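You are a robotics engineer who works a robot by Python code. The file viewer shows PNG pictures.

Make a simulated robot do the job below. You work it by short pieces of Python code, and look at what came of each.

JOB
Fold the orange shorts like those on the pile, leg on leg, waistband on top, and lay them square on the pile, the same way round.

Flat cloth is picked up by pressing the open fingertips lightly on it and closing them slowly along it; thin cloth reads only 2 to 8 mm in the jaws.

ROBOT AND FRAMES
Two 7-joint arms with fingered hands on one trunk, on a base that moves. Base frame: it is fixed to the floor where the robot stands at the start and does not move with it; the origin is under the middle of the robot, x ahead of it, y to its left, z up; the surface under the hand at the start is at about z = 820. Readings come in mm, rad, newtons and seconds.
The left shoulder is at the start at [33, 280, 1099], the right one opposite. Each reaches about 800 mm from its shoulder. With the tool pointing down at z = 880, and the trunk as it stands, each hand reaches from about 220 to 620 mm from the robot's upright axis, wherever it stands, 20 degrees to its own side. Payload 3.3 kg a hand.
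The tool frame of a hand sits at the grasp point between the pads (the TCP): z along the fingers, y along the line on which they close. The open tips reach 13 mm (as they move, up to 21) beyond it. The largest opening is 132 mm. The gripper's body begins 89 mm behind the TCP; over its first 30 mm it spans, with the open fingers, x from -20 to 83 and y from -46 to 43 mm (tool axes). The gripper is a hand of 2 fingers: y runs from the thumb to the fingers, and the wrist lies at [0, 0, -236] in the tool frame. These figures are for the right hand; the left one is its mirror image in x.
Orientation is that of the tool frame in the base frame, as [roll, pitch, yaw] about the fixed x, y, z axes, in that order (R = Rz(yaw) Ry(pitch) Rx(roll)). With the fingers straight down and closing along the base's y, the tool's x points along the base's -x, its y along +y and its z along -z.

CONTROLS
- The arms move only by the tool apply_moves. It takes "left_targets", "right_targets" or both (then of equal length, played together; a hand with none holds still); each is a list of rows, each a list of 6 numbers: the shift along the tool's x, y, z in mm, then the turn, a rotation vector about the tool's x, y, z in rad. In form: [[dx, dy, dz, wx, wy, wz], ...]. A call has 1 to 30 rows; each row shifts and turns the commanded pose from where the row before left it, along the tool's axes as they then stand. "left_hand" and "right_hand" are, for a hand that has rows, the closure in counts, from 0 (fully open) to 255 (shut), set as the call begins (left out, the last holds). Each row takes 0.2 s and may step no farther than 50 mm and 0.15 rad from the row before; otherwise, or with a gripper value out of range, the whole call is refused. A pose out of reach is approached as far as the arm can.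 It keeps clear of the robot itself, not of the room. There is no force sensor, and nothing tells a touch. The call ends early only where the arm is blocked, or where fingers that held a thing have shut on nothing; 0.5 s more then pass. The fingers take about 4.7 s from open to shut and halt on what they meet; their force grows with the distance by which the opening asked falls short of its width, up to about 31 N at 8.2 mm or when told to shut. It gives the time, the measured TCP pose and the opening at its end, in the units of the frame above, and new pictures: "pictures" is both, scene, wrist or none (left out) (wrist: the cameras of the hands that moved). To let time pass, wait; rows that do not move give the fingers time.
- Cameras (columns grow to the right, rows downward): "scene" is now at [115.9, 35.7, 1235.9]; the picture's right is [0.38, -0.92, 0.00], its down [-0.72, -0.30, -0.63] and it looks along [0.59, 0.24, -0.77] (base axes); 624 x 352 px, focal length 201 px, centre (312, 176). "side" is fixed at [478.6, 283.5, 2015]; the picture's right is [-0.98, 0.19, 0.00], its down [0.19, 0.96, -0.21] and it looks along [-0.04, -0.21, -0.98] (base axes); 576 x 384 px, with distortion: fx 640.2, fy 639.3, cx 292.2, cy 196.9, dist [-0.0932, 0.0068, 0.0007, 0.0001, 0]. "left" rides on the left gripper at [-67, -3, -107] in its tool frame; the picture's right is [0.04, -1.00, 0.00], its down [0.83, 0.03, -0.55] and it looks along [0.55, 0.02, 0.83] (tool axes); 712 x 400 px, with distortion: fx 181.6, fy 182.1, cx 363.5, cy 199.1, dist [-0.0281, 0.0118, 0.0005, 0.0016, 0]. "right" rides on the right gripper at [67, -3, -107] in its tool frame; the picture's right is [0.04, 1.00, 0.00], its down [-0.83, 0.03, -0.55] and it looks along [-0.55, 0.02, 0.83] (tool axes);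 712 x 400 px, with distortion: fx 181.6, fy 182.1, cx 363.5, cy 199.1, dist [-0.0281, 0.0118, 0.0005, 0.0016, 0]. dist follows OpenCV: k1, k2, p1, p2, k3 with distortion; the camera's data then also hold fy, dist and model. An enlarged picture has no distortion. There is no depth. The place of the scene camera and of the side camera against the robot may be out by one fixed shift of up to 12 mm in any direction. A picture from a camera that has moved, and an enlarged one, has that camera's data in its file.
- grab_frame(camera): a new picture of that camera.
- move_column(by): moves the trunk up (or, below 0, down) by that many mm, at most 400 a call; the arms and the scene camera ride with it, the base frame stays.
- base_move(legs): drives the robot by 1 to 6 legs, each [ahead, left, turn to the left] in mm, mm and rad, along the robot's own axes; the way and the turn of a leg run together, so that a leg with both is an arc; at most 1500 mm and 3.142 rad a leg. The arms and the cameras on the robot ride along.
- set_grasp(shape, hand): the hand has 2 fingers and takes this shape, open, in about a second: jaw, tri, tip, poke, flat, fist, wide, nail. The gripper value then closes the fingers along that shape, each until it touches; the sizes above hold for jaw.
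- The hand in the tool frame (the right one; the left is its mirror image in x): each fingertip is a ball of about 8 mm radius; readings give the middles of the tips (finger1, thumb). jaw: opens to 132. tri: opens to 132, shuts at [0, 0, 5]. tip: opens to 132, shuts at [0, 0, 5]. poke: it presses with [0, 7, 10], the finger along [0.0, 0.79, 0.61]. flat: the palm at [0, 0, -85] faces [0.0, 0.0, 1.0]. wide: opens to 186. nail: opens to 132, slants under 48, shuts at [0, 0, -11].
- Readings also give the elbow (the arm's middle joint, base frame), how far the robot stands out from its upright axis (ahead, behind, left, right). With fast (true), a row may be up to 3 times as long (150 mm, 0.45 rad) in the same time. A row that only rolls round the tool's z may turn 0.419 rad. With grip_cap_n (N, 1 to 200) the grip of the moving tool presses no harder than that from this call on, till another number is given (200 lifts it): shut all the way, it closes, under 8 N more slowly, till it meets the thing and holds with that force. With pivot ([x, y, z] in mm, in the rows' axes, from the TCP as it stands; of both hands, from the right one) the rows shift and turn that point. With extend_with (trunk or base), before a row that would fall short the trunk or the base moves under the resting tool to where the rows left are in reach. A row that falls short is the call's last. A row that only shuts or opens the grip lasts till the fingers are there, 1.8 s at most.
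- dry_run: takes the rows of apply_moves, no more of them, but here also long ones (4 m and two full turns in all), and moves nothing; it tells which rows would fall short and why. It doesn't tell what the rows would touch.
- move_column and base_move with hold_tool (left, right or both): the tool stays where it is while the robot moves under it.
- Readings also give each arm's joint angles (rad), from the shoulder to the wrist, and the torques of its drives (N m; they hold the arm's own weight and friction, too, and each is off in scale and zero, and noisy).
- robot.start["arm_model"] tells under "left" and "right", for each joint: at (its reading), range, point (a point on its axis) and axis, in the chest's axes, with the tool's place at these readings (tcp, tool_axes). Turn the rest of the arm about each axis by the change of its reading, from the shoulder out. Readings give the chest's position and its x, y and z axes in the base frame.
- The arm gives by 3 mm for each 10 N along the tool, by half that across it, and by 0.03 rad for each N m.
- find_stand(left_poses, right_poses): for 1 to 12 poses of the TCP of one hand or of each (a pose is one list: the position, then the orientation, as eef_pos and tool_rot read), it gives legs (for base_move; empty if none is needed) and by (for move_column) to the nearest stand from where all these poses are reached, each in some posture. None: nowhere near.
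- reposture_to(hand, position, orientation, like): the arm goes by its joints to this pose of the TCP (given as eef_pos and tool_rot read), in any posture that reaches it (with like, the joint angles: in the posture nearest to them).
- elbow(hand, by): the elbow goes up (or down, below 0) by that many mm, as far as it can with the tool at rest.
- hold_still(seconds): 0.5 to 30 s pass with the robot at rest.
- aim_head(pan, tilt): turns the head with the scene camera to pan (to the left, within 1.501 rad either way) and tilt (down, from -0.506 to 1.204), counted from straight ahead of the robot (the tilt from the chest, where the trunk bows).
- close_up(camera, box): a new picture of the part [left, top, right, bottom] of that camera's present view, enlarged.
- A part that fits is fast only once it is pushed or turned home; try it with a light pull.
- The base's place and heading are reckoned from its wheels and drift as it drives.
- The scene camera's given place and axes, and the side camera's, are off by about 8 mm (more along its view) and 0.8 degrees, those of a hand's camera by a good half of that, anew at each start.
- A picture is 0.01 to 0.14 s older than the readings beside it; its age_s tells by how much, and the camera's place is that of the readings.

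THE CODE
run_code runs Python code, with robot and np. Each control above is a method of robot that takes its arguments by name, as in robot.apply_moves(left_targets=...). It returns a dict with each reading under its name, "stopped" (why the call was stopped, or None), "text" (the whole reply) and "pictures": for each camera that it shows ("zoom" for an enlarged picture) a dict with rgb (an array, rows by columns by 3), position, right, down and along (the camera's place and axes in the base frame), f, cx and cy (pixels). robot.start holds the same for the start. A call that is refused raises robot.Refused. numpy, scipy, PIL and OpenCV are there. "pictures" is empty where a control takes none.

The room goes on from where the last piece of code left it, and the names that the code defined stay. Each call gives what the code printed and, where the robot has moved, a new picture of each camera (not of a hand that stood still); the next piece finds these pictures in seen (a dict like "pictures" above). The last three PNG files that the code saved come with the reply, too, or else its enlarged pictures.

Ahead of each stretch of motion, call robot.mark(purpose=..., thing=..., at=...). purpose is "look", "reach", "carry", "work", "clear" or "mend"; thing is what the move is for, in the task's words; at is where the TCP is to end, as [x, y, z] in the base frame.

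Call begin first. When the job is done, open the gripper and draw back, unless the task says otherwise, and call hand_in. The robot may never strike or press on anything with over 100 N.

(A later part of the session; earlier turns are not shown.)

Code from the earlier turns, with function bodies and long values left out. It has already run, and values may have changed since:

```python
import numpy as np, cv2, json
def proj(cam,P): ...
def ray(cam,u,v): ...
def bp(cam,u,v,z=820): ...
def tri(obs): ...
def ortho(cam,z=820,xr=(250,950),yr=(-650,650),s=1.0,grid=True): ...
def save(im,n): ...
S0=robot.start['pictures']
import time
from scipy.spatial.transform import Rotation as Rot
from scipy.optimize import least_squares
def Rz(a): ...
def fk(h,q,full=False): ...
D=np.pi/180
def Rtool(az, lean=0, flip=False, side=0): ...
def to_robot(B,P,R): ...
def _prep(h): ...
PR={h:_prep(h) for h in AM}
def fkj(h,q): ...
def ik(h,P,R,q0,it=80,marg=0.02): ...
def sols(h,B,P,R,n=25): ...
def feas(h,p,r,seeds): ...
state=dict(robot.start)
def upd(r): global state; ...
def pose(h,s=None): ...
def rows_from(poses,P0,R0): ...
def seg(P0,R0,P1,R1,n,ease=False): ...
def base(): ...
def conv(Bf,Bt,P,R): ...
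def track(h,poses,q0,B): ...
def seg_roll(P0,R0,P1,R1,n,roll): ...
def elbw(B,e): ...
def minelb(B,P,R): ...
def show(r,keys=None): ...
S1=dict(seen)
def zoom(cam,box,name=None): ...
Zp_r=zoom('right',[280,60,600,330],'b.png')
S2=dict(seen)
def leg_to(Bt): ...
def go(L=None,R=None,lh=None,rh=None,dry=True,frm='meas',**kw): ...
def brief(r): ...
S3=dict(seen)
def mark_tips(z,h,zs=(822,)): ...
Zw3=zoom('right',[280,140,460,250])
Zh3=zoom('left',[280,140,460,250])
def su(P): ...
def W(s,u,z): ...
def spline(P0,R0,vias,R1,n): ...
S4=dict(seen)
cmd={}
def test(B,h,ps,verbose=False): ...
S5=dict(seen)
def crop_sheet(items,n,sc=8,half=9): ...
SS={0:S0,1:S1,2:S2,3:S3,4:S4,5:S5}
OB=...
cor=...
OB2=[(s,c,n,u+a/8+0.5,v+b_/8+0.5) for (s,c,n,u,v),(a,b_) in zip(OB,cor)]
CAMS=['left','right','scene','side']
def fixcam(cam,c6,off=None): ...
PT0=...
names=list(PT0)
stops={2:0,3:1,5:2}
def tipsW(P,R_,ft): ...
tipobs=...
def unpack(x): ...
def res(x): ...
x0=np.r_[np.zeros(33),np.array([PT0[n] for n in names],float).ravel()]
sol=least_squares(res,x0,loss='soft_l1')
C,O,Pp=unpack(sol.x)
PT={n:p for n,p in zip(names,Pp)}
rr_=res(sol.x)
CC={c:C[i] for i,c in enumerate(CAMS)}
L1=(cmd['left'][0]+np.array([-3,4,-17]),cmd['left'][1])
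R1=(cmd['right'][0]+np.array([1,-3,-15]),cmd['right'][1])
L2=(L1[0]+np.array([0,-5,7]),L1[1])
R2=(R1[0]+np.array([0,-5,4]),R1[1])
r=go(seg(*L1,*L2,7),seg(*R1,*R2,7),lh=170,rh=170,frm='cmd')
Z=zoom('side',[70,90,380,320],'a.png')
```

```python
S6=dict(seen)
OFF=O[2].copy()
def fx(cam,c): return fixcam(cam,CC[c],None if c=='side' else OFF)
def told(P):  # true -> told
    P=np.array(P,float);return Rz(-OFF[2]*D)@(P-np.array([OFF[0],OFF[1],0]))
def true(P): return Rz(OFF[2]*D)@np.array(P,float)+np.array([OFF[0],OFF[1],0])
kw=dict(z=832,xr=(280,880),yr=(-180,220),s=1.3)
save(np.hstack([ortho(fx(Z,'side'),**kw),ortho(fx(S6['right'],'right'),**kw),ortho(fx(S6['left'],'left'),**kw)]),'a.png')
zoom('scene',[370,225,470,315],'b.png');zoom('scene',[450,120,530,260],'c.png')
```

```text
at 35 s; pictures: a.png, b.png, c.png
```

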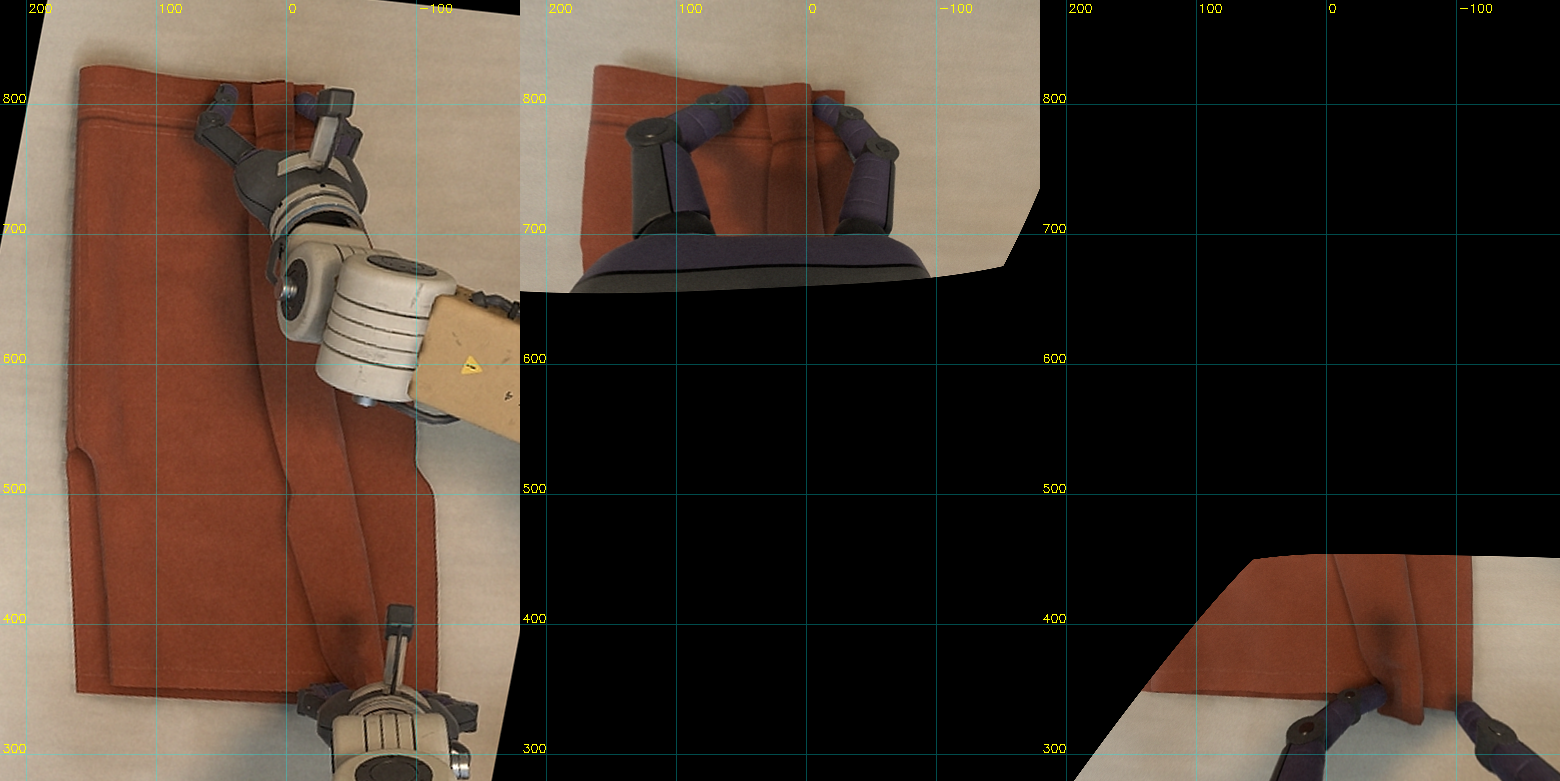

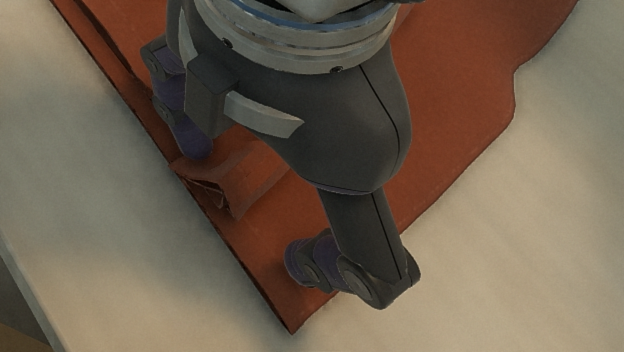

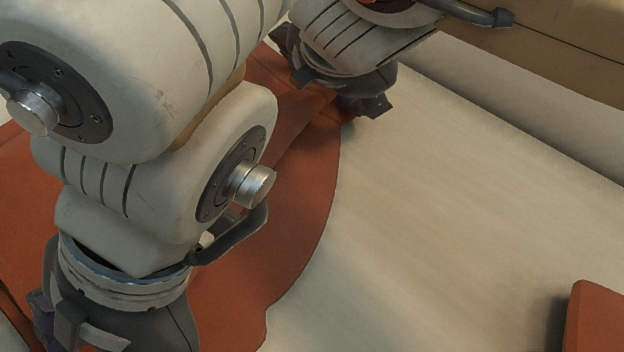

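```python
def tip_pose(T,R_,ft): return (np.array(T,float)-R_@np.array(ft),R_)
ftR=state['right_fingertips'][1]; ftL=state['left_fingertips'][0]
RS=Rtool(0,36,True,-18)
A=tip_pose(told((655,44,835)),RS,ftR)
pr=spline(*cmd['right'],[cmd['right'][0]+np.array([-25,0,22]),A[0]+np.array([20,0,20]),A[0]],RS,10)
robot.mark(purpose='mend',thing='turned-back side edge of the orange shorts',at=A[0].round().tolist())
# test the left sweep
TL=cmd['left'][0]+cmd['left'][1]@np.array(ftL)
for sd_ in (-25,-30,-35,-40):
    RL1=Rtool(-3,5,False,sd_)
    ps=[tip_pose(p,r_,ftL) for p,r_ in seg(TL,cmd['left'][1],(358,-108,836),RL1,10)]
    print(sd_,robot.dry_run(left_targets=rows_from(ps,*cmd['left']))['text'].split('\n')[0][:130])
r=go(None,pr,frm='cmd');brief(r)
zoom('right',[220,100,520,330],'b.png')
```

```text
-25 left hand would fall short: row 9, 10 (row 9: the arm would meet the robot's body; short by 7.0 mm and 0.017 rad; the last pose is
-30 every row is in reach
-35 every row is in reach
-40 every row is in reach
NOT MOVED: right hand would fall short: row 9, 10 (row 9: the arm would meet the robot's body; short by 10.0 mm and 0.035 rad; the last pose is in reach with the trunk moved by 50.0 mm; with extend_with the robot looks for a place from which the rows are in reach)
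right fingertips at the last pose, as now bent (base frame): [[658.0, -5.0, 854.0], [658.0, 53.0, 835.0]]
at 35 s; pictures: scene, side, b.png
```

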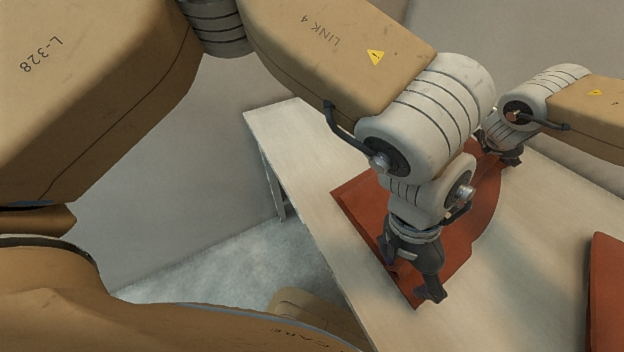

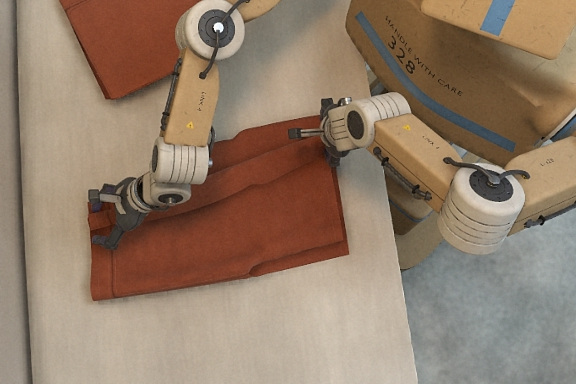

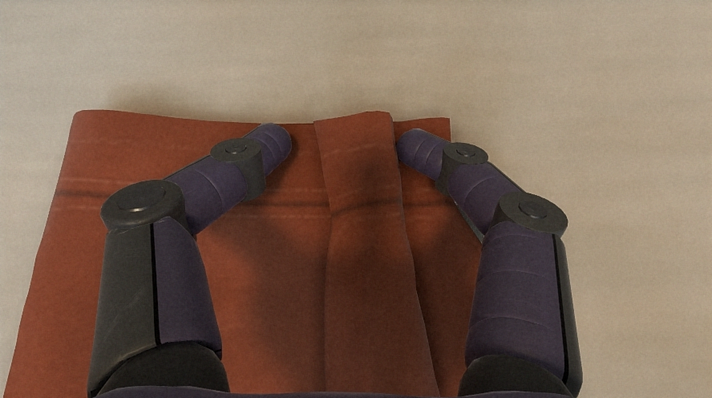

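```python
ok=None
for x,az,ln,sd_ in [(660,12,32,-15),(660,20,32,-15),(680,12,34,-12),(680,22,34,-12),(700,15,36,-12),(700,25,36,-10)]:
    RS=Rtool(az,ln,True,sd_);A=tip_pose(told((x,43,835)),RS,ftR)
    pr=spline(*cmd['right'],[cmd['right'][0]+np.array([-25,0,22]),A[0]+np.array([20,0,20]),A[0]],RS,10)
    ext=seg(*A,A[0]+np.array([0,-135,0]),RS,6)
    t=robot.dry_run(right_targets=rows_from(pr+ext,*cmd['right']))['text'].split('\n')[0][:110];print(x,az,ln,sd_,t)
    if 'every' in t: ok=pr;break
if ok:
    r=go(None,ok,frm='cmd');brief(r)
    zoom('right',[220,100,520,330],'b.png')
```

```text
660 12 32 -15 every row is in reach
t 37.0 stopped None
left [347.9 -62.  849.3] err [-0.4 -0.1 -0.7] w 44.1 tips [[349.4, -33.6, 834.6], [346.9, -93.3, 853.3]] elbow [209.0, 176.0, 1213.0]
    q [2.086, -0.243, -1.861, 1.752, -0.806, 0.318, -1.7] tau [11.03, 3.98, 5.72, -1.49, 0.42, -0.18, 0.05] ft [[0.7, 31.3, 6.8], [-0.3, -31.3, 4.2]]
right [666.7  23.3 846.9] err [-0.2 -0.7 -0.4] w 44.9 tips [[675.4, -5.0, 850.3], [663.2, 51.2, 834.7]] elbow [473.0, -137.0, 1159.0]
    q [1.902, -0.115, -2.194, 1.066, -1.361, -0.021, -1.641] tau [16.0, 1.73, 2.58, -2.22, -0.43, -0.36, -0.05] ft [[-0.1, 29.4, 4.9], [-0.4, -30.2, 5.2]]
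at 37 s; pictures: scene, right, side, b.png
```

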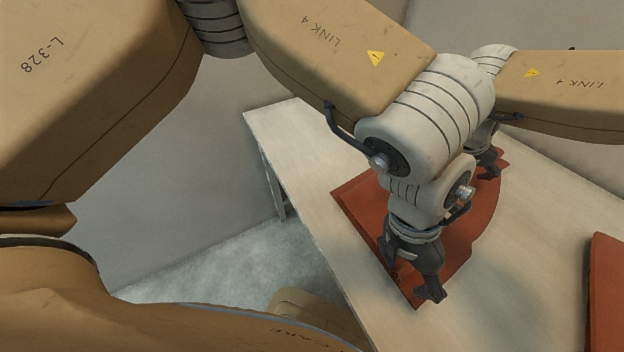

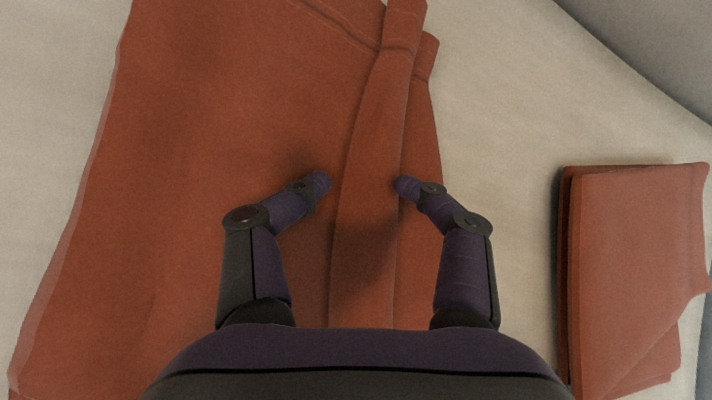

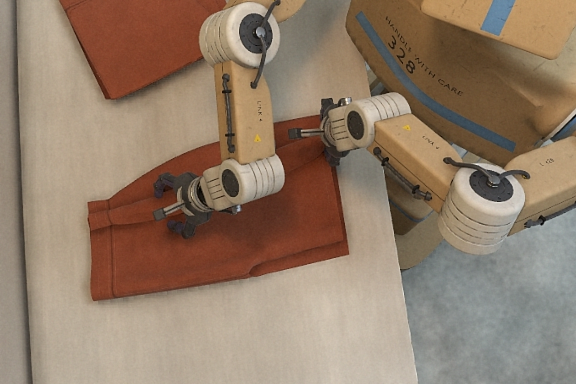

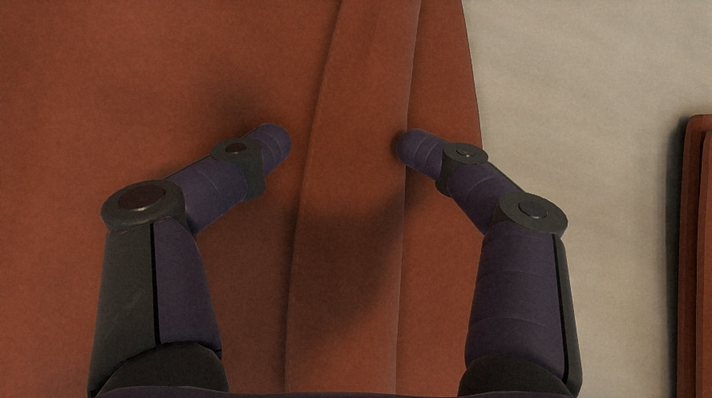

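```python
ftL=state['left_fingertips'][0]
TL=cmd['left'][0]+cmd['left'][1]@np.array(ftL)
pl=[tip_pose(p,r_,ftL) for p,r_ in seg(TL,cmd['left'][1],(355,-68,835.5),Rtool(-3,5,False,-23),8)]
pr=seg(*cmd['right'],cmd['right'][0]+np.array([0,-70,-0.7]),RS,8)
r=go(pl,pr,frm='cmd');brief(r)
zoom('side',[70,90,380,320],'a.png');zoom('right',[220,100,520,330],'b.png');zoom('left',[180,0,480,260],'c.png')
```

```text
t 39.0 stopped None
left [353.8 -94.5 853.6] err [ 0.1 -0.4 -0.4] w 44.1 tips [[355.0, -68.3, 835.2], [352.9, -125.0, 861.9]] elbow [214.0, 183.0, 1195.0]
    q [2.011, -0.229, -1.838, 1.71, -0.738, 0.321, -1.717] tau [10.67, 3.52, 6.26, -1.54, 0.79, -0.06, 0.05] ft [[0.7, 31.3, 6.8], [-0.3, -31.3, 4.2]]
right [665.9 -46.8 845.6] err [-1.  -0.8 -1. ] w 44.9 tips [[674.5, -75.1, 848.9], [662.4, -18.9, 833.5]] elbow [510.9, -194.0, 1188.0]
    q [2.0, 0.119, -2.203, 1.534, -1.349, -0.122, -1.435] tau [14.65, 1.1, 3.3, -1.64, -0.67, -0.23, -0.06] ft [[-0.1, 29.4, 4.9], [-0.4, -30.2, 5.2]]
at 39 s; pictures: scene, right, left, side, a.png, b.png, c.png
```

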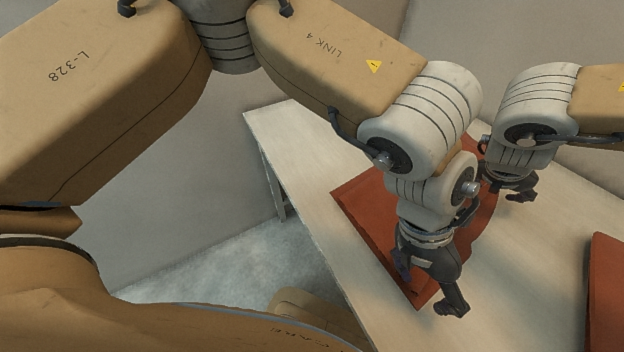

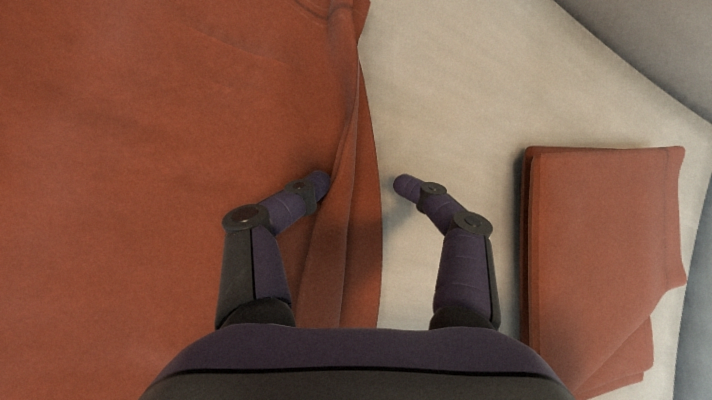

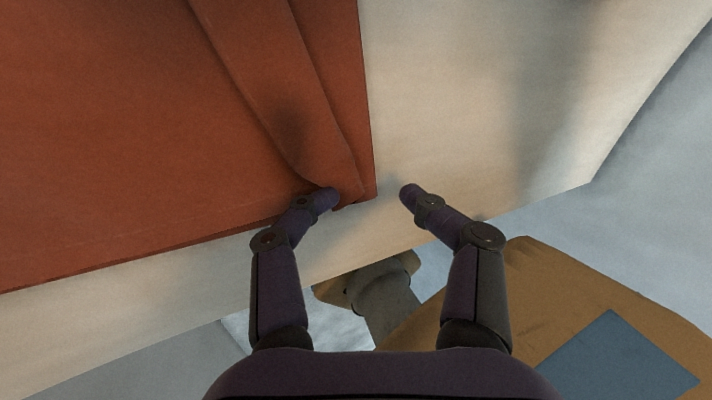

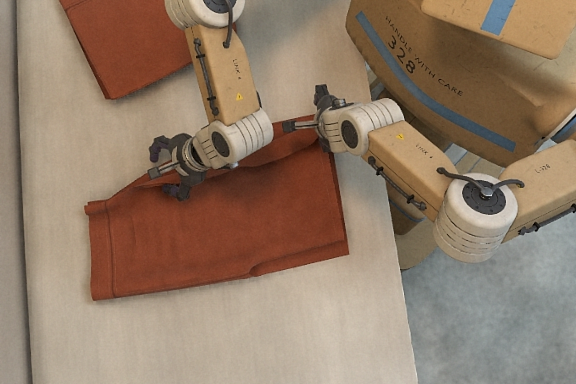

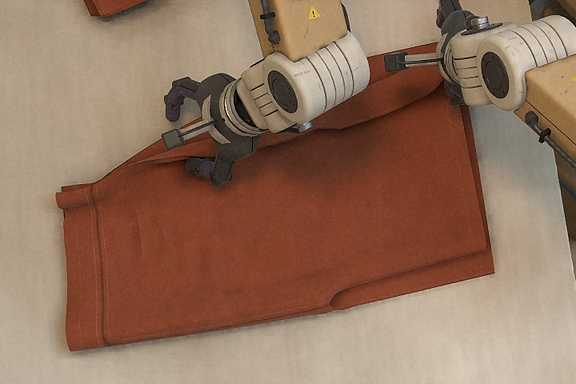

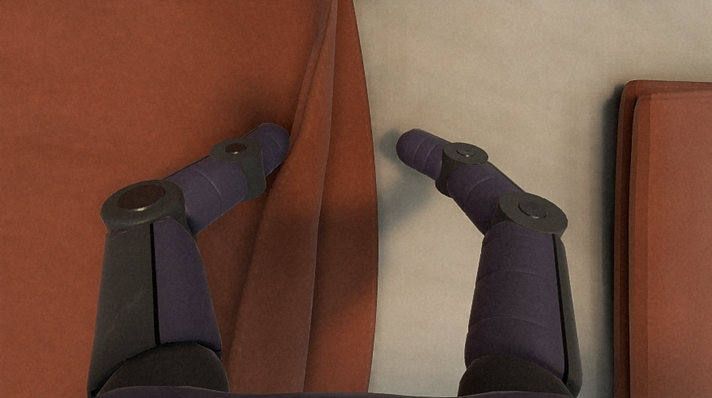

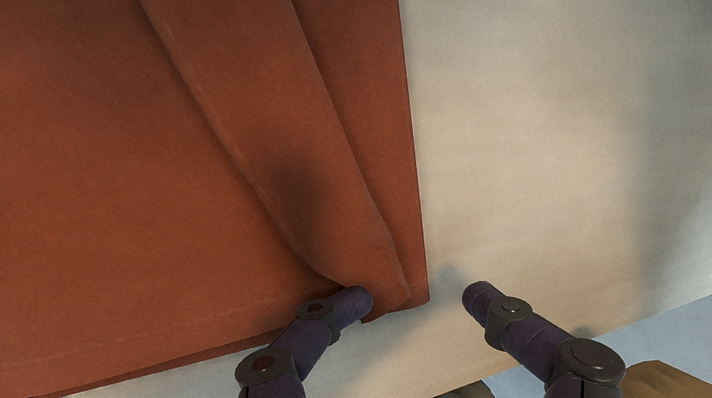

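```python
TL=cmd['left'][0]+cmd['left'][1]@np.array(ftL)
pl=[tip_pose(p,r_,ftL) for p,r_ in seg(TL,cmd['left'][1],(360,-112,835.5),Rtool(-3,5,False,-33),8)]
pr=seg(*cmd['right'],cmd['right'][0]+np.array([-8,-55,1.5]),RS,8)
r=go(pl,pr,frm='cmd');brief(r)
zoom('side',[70,90,380,320],'a.png');zoom('right',[220,60,520,330],'b.png');zoom('left',[180,0,480,260],'c.png')
```

```text
t 41.3 stopped None
left [ 359.1 -134.6  857.8] err [ 0.2 -0.1 -0.5] w 43.7 tips [[361.2, -112.4, 837.6], [358.2, -163.1, 871.4]] elbow [220.0, 193.0, 1166.0]
    q [1.904, -0.213, -1.815, 1.676, -0.642, 0.3, -1.744] tau [11.01, 1.92, 6.4, -0.69, 0.83, -0.15, 0.05] ft [[-0.5, 29.7, 4.8], [-0.3, -31.3, 4.2]]
right [ 658.8 -101.3  847.6] err [-0.1 -0.3 -0.5] w 45.2 tips [[667.4, -129.6, 851.0], [655.3, -73.4, 835.5]] elbow [523.0, -232.0, 1210.0]
    q [2.094, 0.246, -2.271, 1.827, -1.318, -0.164, -1.304] tau [13.31, -0.15, 3.07, -1.6, -0.65, -0.05, -0.12] ft [[-0.1, 29.4, 4.9], [-0.4, -30.2, 5.2]]
at 41 s; pictures: scene, right, left, side, a.png, b.png, c.png
```

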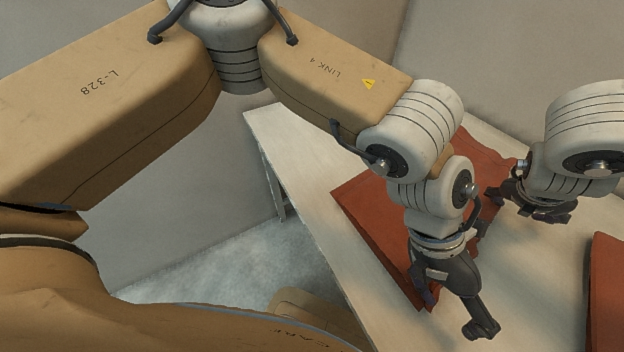

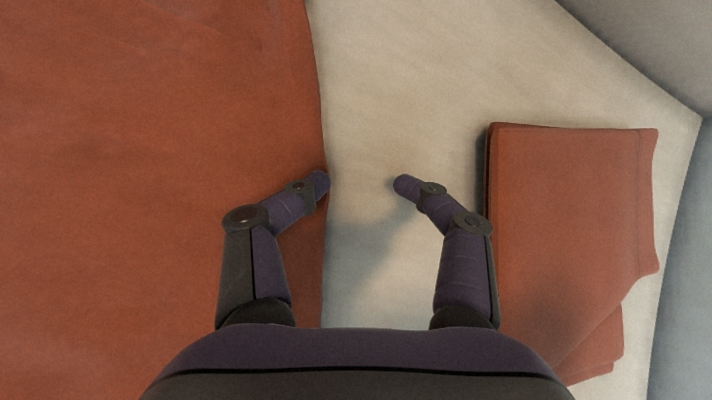

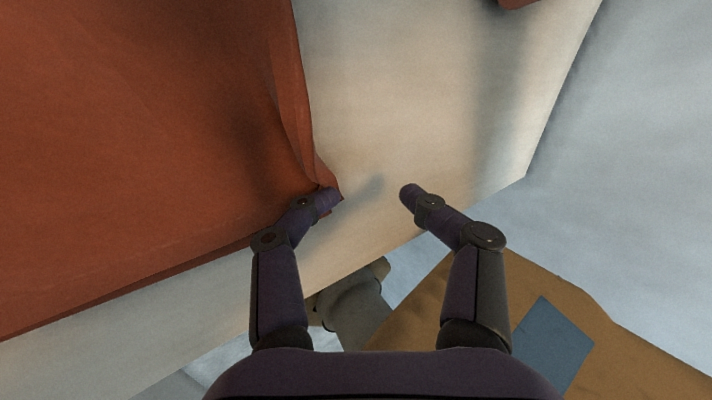

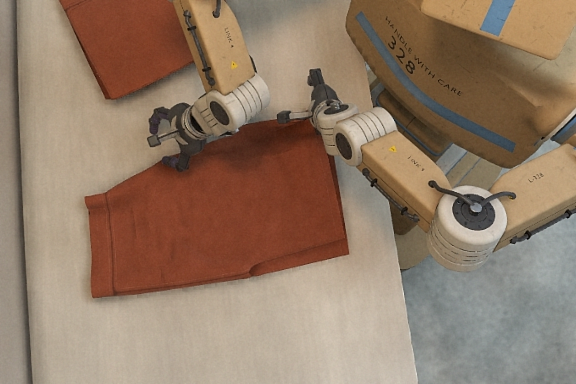

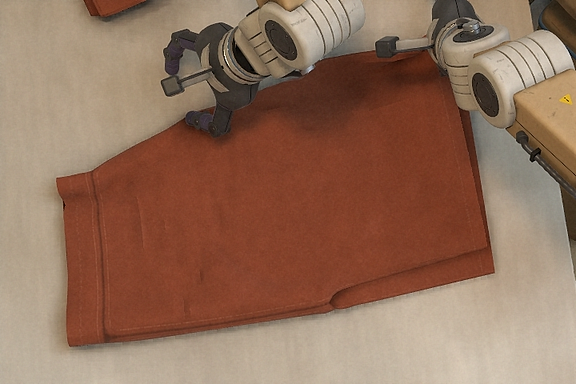

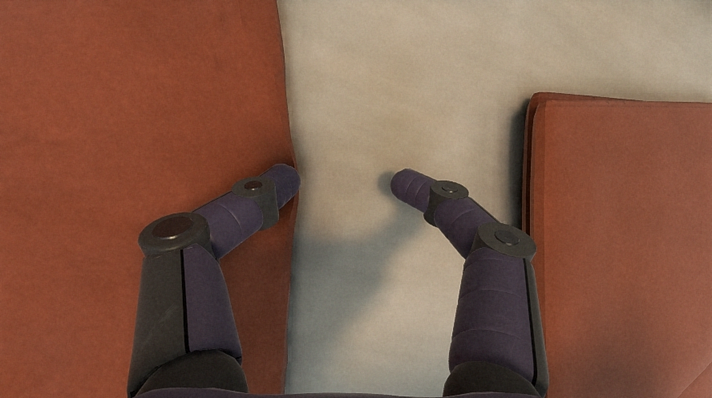

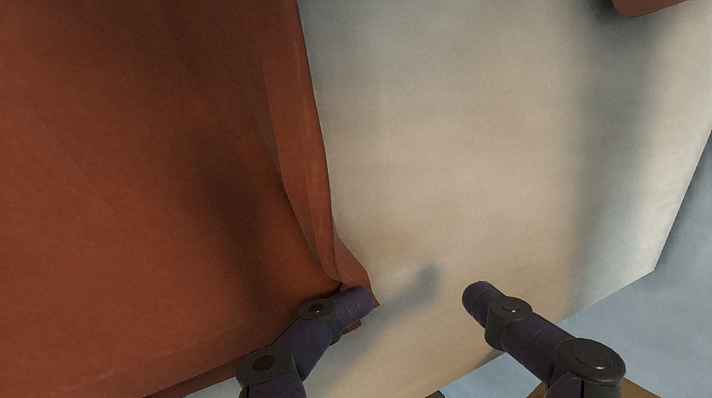

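```python
robot.mark(purpose='clear',thing='side edge of the orange shorts',at=[375,-130,900])
pl=spline(*cmd['left'],[cmd['left'][0]+np.array([2,-7,12]),cmd['left'][0]+np.array([18,4,45])],cmd['left'][1],6)
pr=seg(*cmd['right'],cmd['right'][0]+np.array([-10,-5,50]),RS,6,True)
r=go(pl,pr,frm='cmd');brief(r)
Z=zoom('side',[70,90,380,320],'a.png');zoom('scene',[370,200,500,320],'b.png');zoom('left',[180,0,480,260],'c.png')
```

```text
t 43.6 stopped None
left [ 377.4 -130.9  902.8] err [ 0.5 -0.4 -0.5] w 44.5 tips [[379.4, -108.5, 882.4], [376.5, -159.4, 916.4]] elbow [214.0, 188.0, 1192.0]
    q [1.993, -0.211, -1.752, 1.59, -0.679, 0.436, -1.737] tau [11.42, 2.85, 6.38, -1.6, 0.85, -0.14, 0.04] ft [[-0.4, 30.0, 4.9], [-0.3, -31.3, 4.2]]
right [ 648.1 -105.4  897.1] err [-0.8  0.6 -1. ] w 44.5 tips [[656.7, -133.7, 900.5], [645.6, -77.7, 884.9]] elbow [505.0, -243.0, 1252.0]
    q [2.258, 0.239, -2.276, 1.909, -1.316, -0.033, -1.288] tau [12.58, -0.06, 3.08, -2.23, -0.62, -0.26, -0.06] ft [[-0.1, 29.4, 4.9], [0.3, -29.8, 5.8]]
at 44 s; pictures: scene, right, left, side, a.png, b.png, c.png
```

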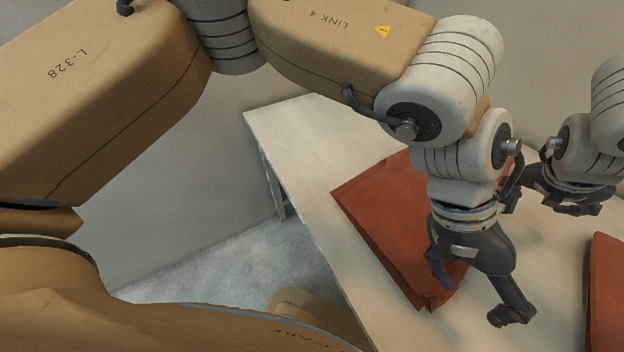

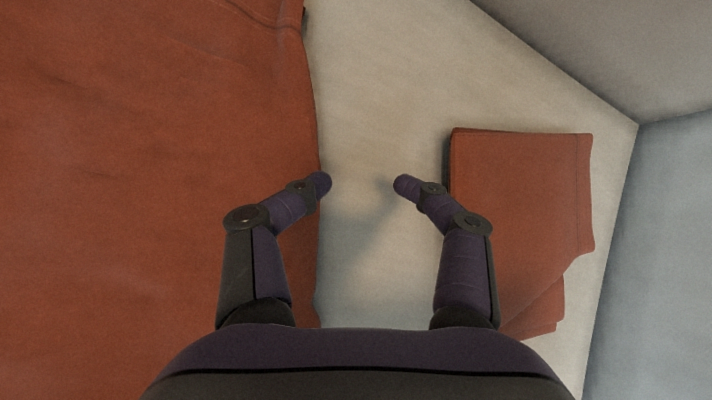

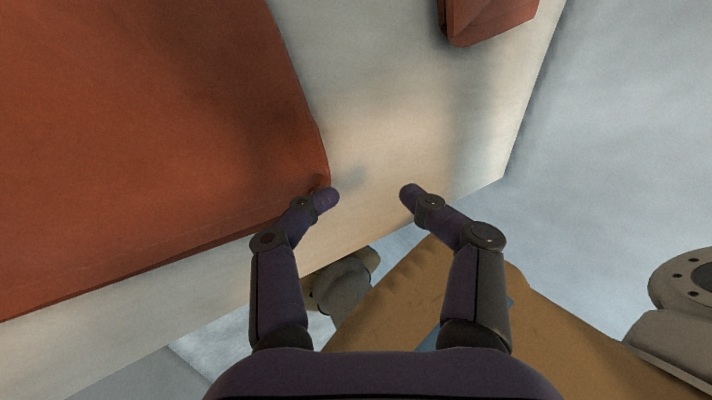

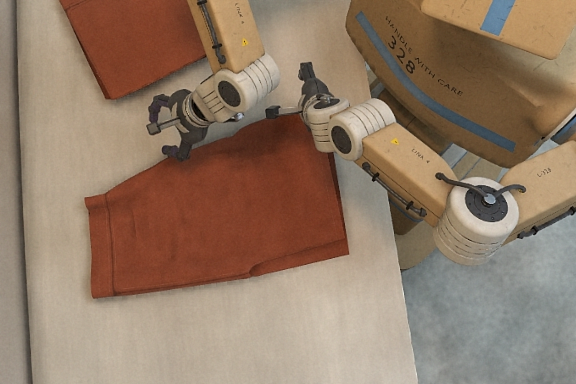

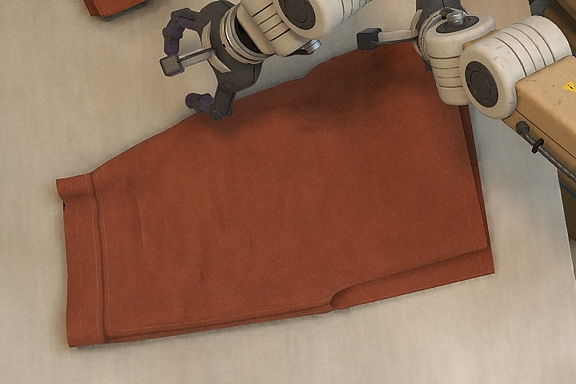

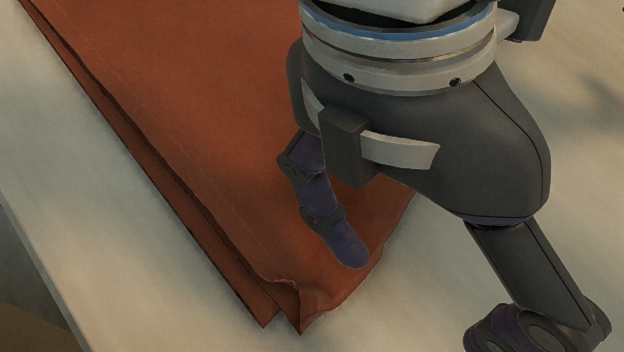

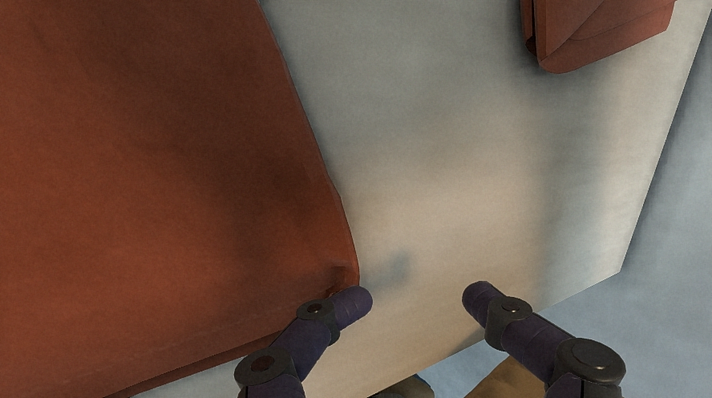

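```python
S7=dict(seen)
Zp7=zoom('right',[430,110,630,350],'a.png')
Zp7l=zoom('left',[420,0,560,70],'b.png')
kw=dict(z=851,xr=(440,880),yr=(-560,-180),s=1.3)
save(np.hstack([ortho(fixcam(Zp_r,CC['right']),**kw),ortho(fx(Zp7,'right'),**kw),ortho(fx(S0['side'],'side'),**kw)]),'c.png')
```

```text
at 44 s; pictures: a.png, b.png, c.png
```

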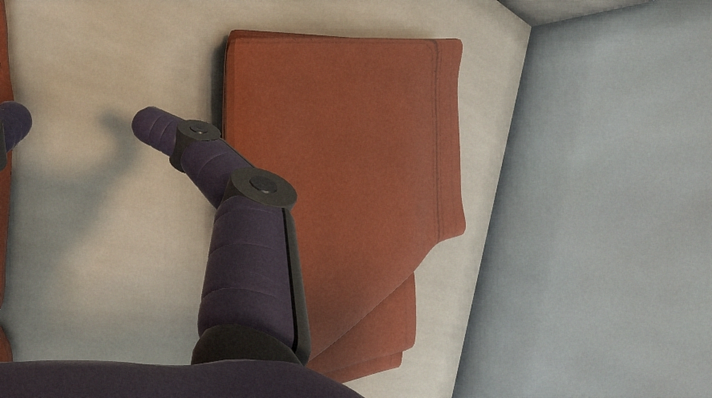

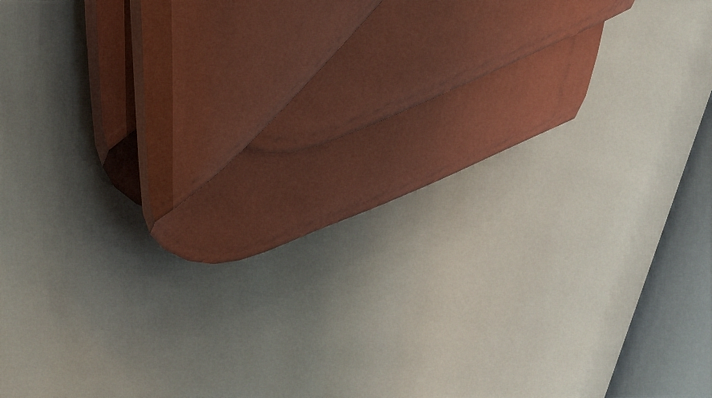

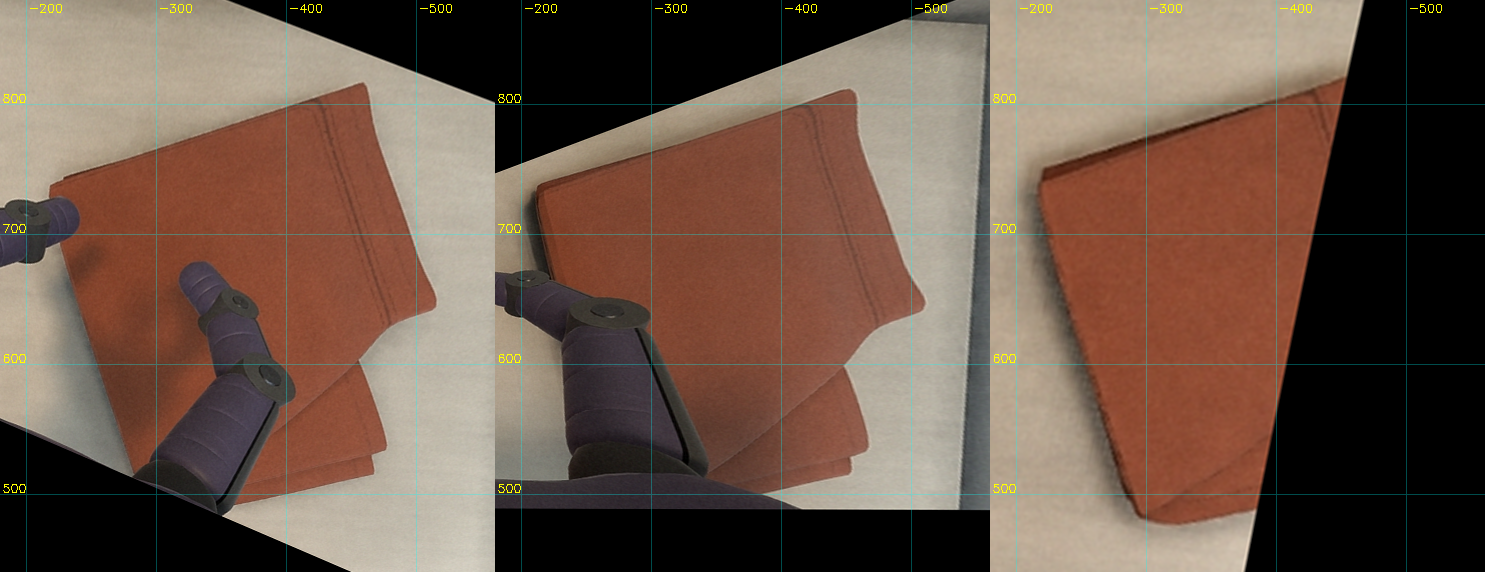

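```python
save(ortho(fx(Z,'side'),z=828,xr=(290,870),yr=(-190,220),s=1.5),'a.png')
Pc=np.array([738,-218,0.]);AZP=-72.6;dv=np.array([np.cos(AZP*D),np.sin(AZP*D),0]);ew=np.array([dv[1],-dv[0],0])
def PP(d,w,z): return Pc+d*dv+w*ew+np.array([0,0,z])
def Rg(yaw,beta,tau): return Rtool(90+yaw,beta,False,-tau)
def test2(h,seq,verbose=False):
    b=base();P,R_=pose(h);path=[];idx=[]
    for B,p,r in seq:
        p,r=conv(B,b,p,r);n=max(1,int(max(np.linalg.norm(p-P)/110,Rot.from_matrix(R_.T@r).magnitude()/0.6))+1)
        path+=seg(P,R_,p,r,n);P,R_=p,r;idx.append(len(path))
    t=robot.dry_run(**{h+'_targets':rows_from(path,*pose(h))})['text'].split('\n')[0]
    return 'ok' if 'every row' in t else str(idx)+t[t.find('row'):][:150]
def plan(B3,B4,bl,br,t0=40,t1=45):
    out={}
    for h,y,x,w,be in (('left',130,563,32,bl),('right',-68,556,228,br)):
        out[h]=[(B3,(x,y,900),Rg(-2,be,0)),(B3,(x,y,836),Rg(-2,be,0)),(B3,(x,y,1105),Rg(-2,be,0)),(B4,PP(280,w,1100),Rg(AZP,be,t0)),(B4,PP(150,w,975),Rg(AZP,be,t1)),(B4,PP(25,w,866),Rg(AZP,be,t1)),(B4,PP(-50,w,890),Rg(AZP,be,t1))]
    return out
for B3,B4,bl,br in [((110,-60,0),(105,-200,-38),20,25),((110,-60,0),(105,-200,-38),30,30),((110,-40,0),(105,-200,-30),30,20),((110,-40,0),(105,-180,-45),20,35)]:
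    p=plan(B3,B4,bl,br);print(B3,B4,bl,br)
    for h in p: print('  ',h,test2(h,p[h]))
```

```text
(110, -60, 0) (105, -200, -38) 20 25
   left [4, 5, 8, 11, 13, 15, 16]row 7, 8, 9, 10, 11 (row 7: the arm would meet the robot's body; short by 34.0 mm and 0.0 rad; another posture of the arm reaches the last pose; with 
   right [3, 4, 7, 9, 11, 13, 14]row 9, 10, 11, 12, 13, 14 (row 9: the arm would meet the robot's body; short by 75.0 mm and 0.401 rad; no clear posture reaches the last pose from her
(110, -60, 0) (105, -200, -38) 30 30
   left [4, 5, 8, 11, 13, 15, 16]row 4, 5, 6, 7, 8, 9, 10, 11 (row 4: the arm would meet the robot's body; short by 38.0 mm and 0.227 rad; another posture of the arm reaches the last 
   right [3, 4, 7, 9, 11, 13, 14]row 9, 10, 11, 12, 13, 14 (row 9: the arm would meet the robot's body; short by 36.0 mm and 0.192 rad; no clear posture reaches the last pose from her
(110, -40, 0) (105, -200, -30) 30 20
   left [4, 5, 8, 11, 13, 15, 16]row 4, 5, 6, 7, 8, 9, 10, 11, 12 (row 4: the arm would meet the robot's body; short by 63.0 mm and 0.384 rad; another posture of the arm reaches the l
   right [3, 4, 7, 9, 11, 13, 14]row 9, 10, 11, 12, 13, 14 (row 9: the arm would meet the robot's body; short by 56.0 mm and 0.332 rad; no clear posture reaches the last pose from her
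(110, -40, 0) (105, -180, -45) 20 35
   left [4, 5, 8, 11, 13, 15, 16]row 7, 8, 9, 10 (row 7: the arm would meet the robot's body; short by 90.0 mm and 0.0 rad; another posture of the arm reaches the last pose; with exte
   right [3, 4, 7, 9, 11, 13, 14]row 9, 10, 11, 12, 13, 14 (row 9: the arm would meet the robot's body; short by 46.0 mm and 0.192 rad; no clear posture reaches the last pose from her
at 44 s; pictures: scene, side, a.png
```

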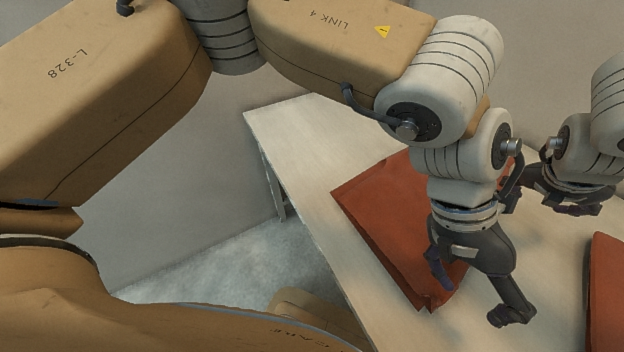

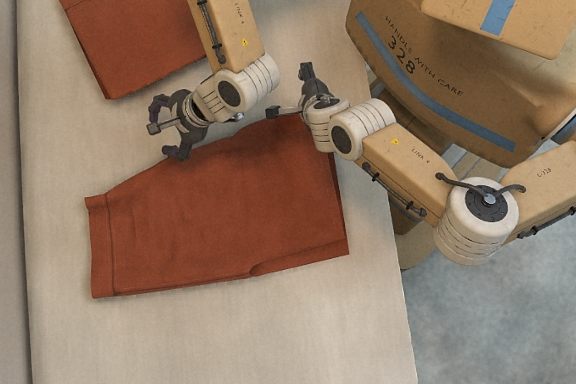

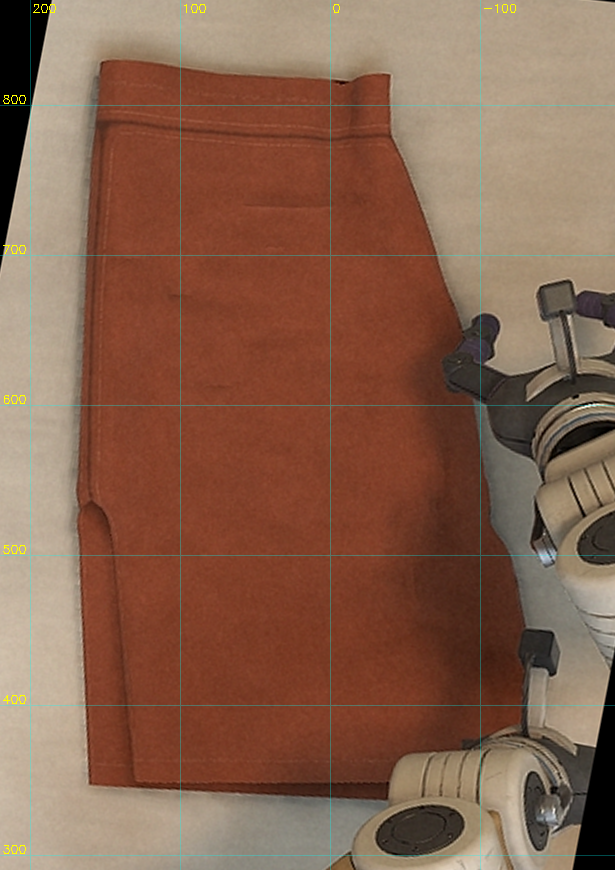

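```python
for h in PR: PR[h][7][1,0]=-0.22
def chain(h,seq,q0,nsub=3):
    q=np.array(q0,float);worst=0;qs=[];prev=None;elb=[]
    for B,p,r in seq:
        p,r=to_robot(B,p,r)
        sub=[(p,r)] if prev is None else seg(*prev,p,r,nsub)
        for a,b_ in sub: q,e,pts=ik(h,a,b_,q,it=40)
        worst=max(worst,e);qs.append((q.round(2),round(e)));prev=(p,r);elb.append(elbw(B,pts[3]))
    return worst,qs,elb
sL0=[2.2,0.3,-2.2,1.4,-0.9,0.5,-0.5];sR0=[2.2,0.0,-2.2,1.4,-0.9,0.5,0.0]
t=time.time()
print('pick-up')
for B3 in [(110,-100,0),(110,-60,0),(110,-20,0),(110,20,0),(110,-100,10),(110,20,-12)]:
    s=''
    for h,y,x,sd0 in (('left',130,563,sL0),('right',-68,556,sR0)):
        s+=' '+h+':'
        for be in (-10,0,10,20,30):
            w_,qs,el=chain(h,[(B3,(x,y,836),Rg(-3,be,0)),(B3,(x,y,1105),Rg(-3,be,25))],sd0)
            s+=f' {be}' if w_<1 else ' .'
    print(B3,s)
print('lay',time.time()-t)
for B4 in [(105,by,ps) for by in (-220,-160,-100) for ps in (-15,-25,-35,-45)]:
    s=''
    for h,w,sd0 in (('left',32,sL0),('right',228,sR0)):
        s+=' '+h+':'
        for be in (-10,0,10,20,30,40):
            w_,qs,el=chain(h,[(B4,PP(275,w,1095),Rg(AZP,be,40)),(B4,PP(25,w,866),Rg(AZP,be,45))],sd0)
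            s+=f' {be}' if w_<1 else (' (%d|%d)'%(qs[0][1],qs[1][1]))
    print(B4,s)
print(time.time()-t)
```

```text
pick-up
(110, -100, 0)  left: -10 0 10 20 30 right: . . . 20 30
(110, -60, 0)  left: -10 0 10 20 . right: . . 10 20 30
(110, -20, 0)  left: -10 0 10 . . right: . 0 10 20 30
(110, 20, 0)  left: -10 0 10 . . right: . 0 10 20 30
(110, -100, 10)  left: -10 0 10 . . right: . . 10 20 30
(110, 20, -12)  left: -10 0 10 20 . right: . . . 20 30
lay 0.546154260635376
(105, -220, -15)  left: (299|0) (143|0) (96|0) (92|0) (94|0) (102|0) right: (90|139) (36|228) (26|104) (0|89) (0|75) (0|64)
(105, -220, -25)  left: (134|36) (287|0) (40|0) (36|0) (41|0) (53|0) right: (118|166) (418|526) (63|126) (13|106) (0|87) (0|17)
(105, -220, -35)  left: (253|52) (150|78) (28|165) (11|0) (2|0) (11|0) right: (216|393) (175|317) (159|644) (73|515) (105|388) (0|131)
(105, -220, -45)  left: (30|0) 0 10 20 30 40 right: (252|392) (165|196) (543|629) (370|366) (192|372) (99|122)
(105, -160, -15)  left: (311|0) (296|0) (694|0) (130|0) (132|0) (143|0) right: (10|187) (31|93) (0|76) (0|61) (0|49) (0|41)
(105, -160, -25)  left: (676|0) (311|0) (199|0) (81|0) (87|0) (90|0) right: (213|158) (62|219) (7|86) (0|77) (0|59) (0|42)
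(105, -160, -35)  left: (139|43) (222|0) (95|138) (31|0) (34|0) (44|0) right: (117|165) (106|141) (83|118) (109|365) (1|117) (0|6)
(105, -160, -45)  left: (171|70) (351|96) (20|0) (8|0) (6|167) (7|0) right: (571|626) (146|166) (118|140) (91|482) (183|241) (7|59)
(105, -100, -15)  left: (230|0) (441|0) (268|0) (173|0) (177|0) (186|0) right: (55|85) (26|66) (0|48) (0|34) (0|24) (0|20)
(105, -100, -25)  left: (429|5) (229|0) (118|0) (120|0) (121|0) (129|0) right: (96|443) (51|90) (22|69) (0|49) (0|32) (0|18)
(105, -100, -35)  left: (216|0) (516|0) (133|117) (64|0) (77|0) (83|0) right: (201|254) (90|113) (100|306) (39|38) (0|40) (0|15)
(105, -100, -45)  left: (217|59) (258|0) (383|0) (238|0) (33|0) (39|0) right: (256|313) (219|293) (255|124) (74|320) (46|455) (5|4)
3.1671900749206543
at 44 s; pictures: none, as the robot has not moved
```

```python
def segs(h,be,B3,B4,B5,t0,tm,t1,dm=150):
    y,x,w=(130,563,32) if h=='left' else (-68,556,228)
    zm=851+dm-25
    return [(B3,(x,y,900),Rg(-3,be,0)),(B3,(x,y,836),Rg(-3,be,0)),(B3,(x,y,1105),Rg(-3,be,20)),
            (B4,PP(275,w,1095),Rg(AZP,be,t0)),(B4,PP(dm,w,zm),Rg(AZP,be,tm)),(B5,PP(dm,w,zm),Rg(AZP,be,tm)),(B5,PP(25,w,866),Rg(AZP,be,t1)),(B5,PP(-25,w,885),Rg(AZP,be,t1))]
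def ok1(h,B,p,r,seeds):
    p,r=to_robot(B,p,r)
    for s in seeds:
        q,e,pts=ik(h,p,r,s,it=40)
        if e<1: return q,elbw(B,pts[3])
    return None
sdL=[sL0,[1.9,0.2,-2.2,0.8,-0.5,-0.4,-0.8],[2.2,0.5,-2.0,1.2,0.3,0.4,0.0],[1.6,0.3,-1.0,0.8,0.5,-0.5,1.0]]
sdR=[sR0,[2.0,-0.1,-2.0,1.6,-1.2,-0.3,0.0],[2.2,0.2,-2.0,1.6,0.3,0.3,1.2],[1.6,0.0,-1.3,1.5,-1.2,-0.5,0.3]]
t=time.time()
print('START: per hand beta:[tau ok]')
for B in [(105,by,ps) for by in (-220,-180) for ps in (-25,-33,-41)]:
    s=''
    for h,w,sd0 in (('left',32,sdL),('right',228,sdR)):
        s+=' '+h+':'
        for be in (10,20,30):
            s+=f' b{be}'+''.join('#' if ok1(h,B,PP(275,w,1095),Rg(AZP,be,ta),sd0) else '.' for ta in (0,15,30,45,60,75))
    print(B,s)
for nm,dm,zm in (('MID190',190,1015),('MID150',150,975),('END',25,866)):
  print(nm)
  for B in ([(105,-220,-33),(105,-180,-33),(105,-220,-25)] if nm!='END' else [])+[(110,by,ps) for by in (-120,-60,0) for ps in (-5,-15,-25)]:
    s=''
    for h,w,sd0 in (('left',32,sdL),('right',228,sdR)):
        s+=' '+h+':'
        for be in (10,20,30):
            s+=f' b{be}'+''.join('#' if ok1(h,B,PP(dm,w,zm),Rg(AZP,be,ta),sd0) else '.' for ta in (0,15,30,45,60,75))
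    print(B,s)
print(time.time()-t)
```

```text
START: per hand beta:[tau ok]
(105, -220, -25)  left: b10....## b20....## b30....## right: b10...... b20...... b30#####.
(105, -220, -33)  left: b10...### b20...### b30...### right: b10...... b20...... b30......
(105, -220, -41)  left: b10...### b20..#### b30..#### right: b10...... b20...... b30......
(105, -180, -25)  left: b10.....# b20.....# b30.....# right: b10...... b20...... b30######
(105, -180, -33)  left: b10....## b20....## b30....## right: b10...... b20.....# b30...##.
(105, -180, -41)  left: b10...### b20...### b30...### right: b10...... b20...... b30.....#
MID190
(105, -220, -33)  left: b10..#### b20.##### b30.##### right: b10...... b20...... b30##....
(105, -180, -33)  left: b10..#### b20..#### b30..#### right: b10...... b20...... b30###...
(105, -220, -25)  left: b10..#### b20..#### b30...### right: b10...... b20#..... b30###...
(110, -120, -5)  left: b10...... b20...... b30...... right: b10#####. b20#####. b30#####.
(110, -120, -15)  left: b10...... b20.....# b30...... right: b10####.. b20#####. b30#####.
(110, -120, -25)  left: b10....## b20....## b30....## right: b10...... b20####.. b30#####.
(110, -60, -5)  left: b10...... b20...... b30...... right: b10#####. b20#####. b30#####.
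(110, -60, -15)  left: b10...... b20...... b30...... right: b10.####. b20#####. b30######
(110, -60, -25)  left: b10.....# b20.....# b30.....# right: b10..##.. b20#####. b30######
(110, 0, -5)  left: b10...... b20...... b30...... right: b10#####. b20#####. b30#####.
(110, 0, -15)  left: b10...... b20...... b30...... right: b10.####. b20###### b30######
(110, 0, -25)  left: b10...... b20...... b30...... right: b10..###. b20.##### b30######
MID150
(105, -220, -33)  left: b10.##### b20###### b30###### right: b10...... b20...... b30#.....
(105, -180, -33)  left: b10.##### b20.##### b30.##### right: b10...... b20...... b30##...#
(105, -220, -25)  left: b10..#### b20..#### b30.##### right: b10...... b20#..... b30###...
(110, -120, -5)  left: b10...... b20...... b30...... right: b10####.. b20####.. b30#####.
(110, -120, -15)  left: b10....## b20....## b30....## right: b10###... b20####.. b30####..
(110, -120, -25)  left: b10...### b20...### b30...### right: b10#..... b20###... b30####..
(110, -60, -5)  left: b10...... b20...... b30...... right: b10#####. b20#####. b30#####.
(110, -60, -15)  left: b10...... b20...... b30...... right: b10####.. b20#####. b30#####.
(110, -60, -25)  left: b10....## b20....## b30....## right: b10.##... b20####.. b30#####.
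(110, 0, -5)  left: b10...... b20...... b30...... right: b10#####. b20#####. b30#####.
(110, 0, -15)  left: b10...... b20...... b30...... right: b10#####. b20#####. b30#####.
(110, 0, -25)  left: b10...... b20...... b30...... right: b10.###.. b20#####. b30######
END
(110, -120, -5)  left: b10...### b20...### b30...### right: b10###... b20###... b30###...
(110, -120, -15)  left: b10..#### b20..#### b30..#### right: b10##.... b20##.... b30###...
(110, -120, -25)  left: b10.##### b20.##### b30.##### right: b10#..... b20##.... b30##....
(110, -60, -5)  left: b10....## b20....## b30....## right: b10###... b20###... b30###...
(110, -60, -15)  left: b10...### b20...### b30...### right: b10###... b20###... b30###...
(110, -60, -25)  left: b10..#### b20..#### b30..#### right: b10##.... b20###... b30###...
(110, 0, -5)  left: b10...... b20...... b30...... right: b10####.. b20####.. b30####..
(110, 0, -15)  left: b10....## b20....## b30....## right: b10###... b20####.. b30####..
(110, 0, -25)  left: b10...### b20...### b30...### right: b10###... b20###... b30####..
22.248106002807617
at 44 s; pictures: none, as the robot has not moved
```

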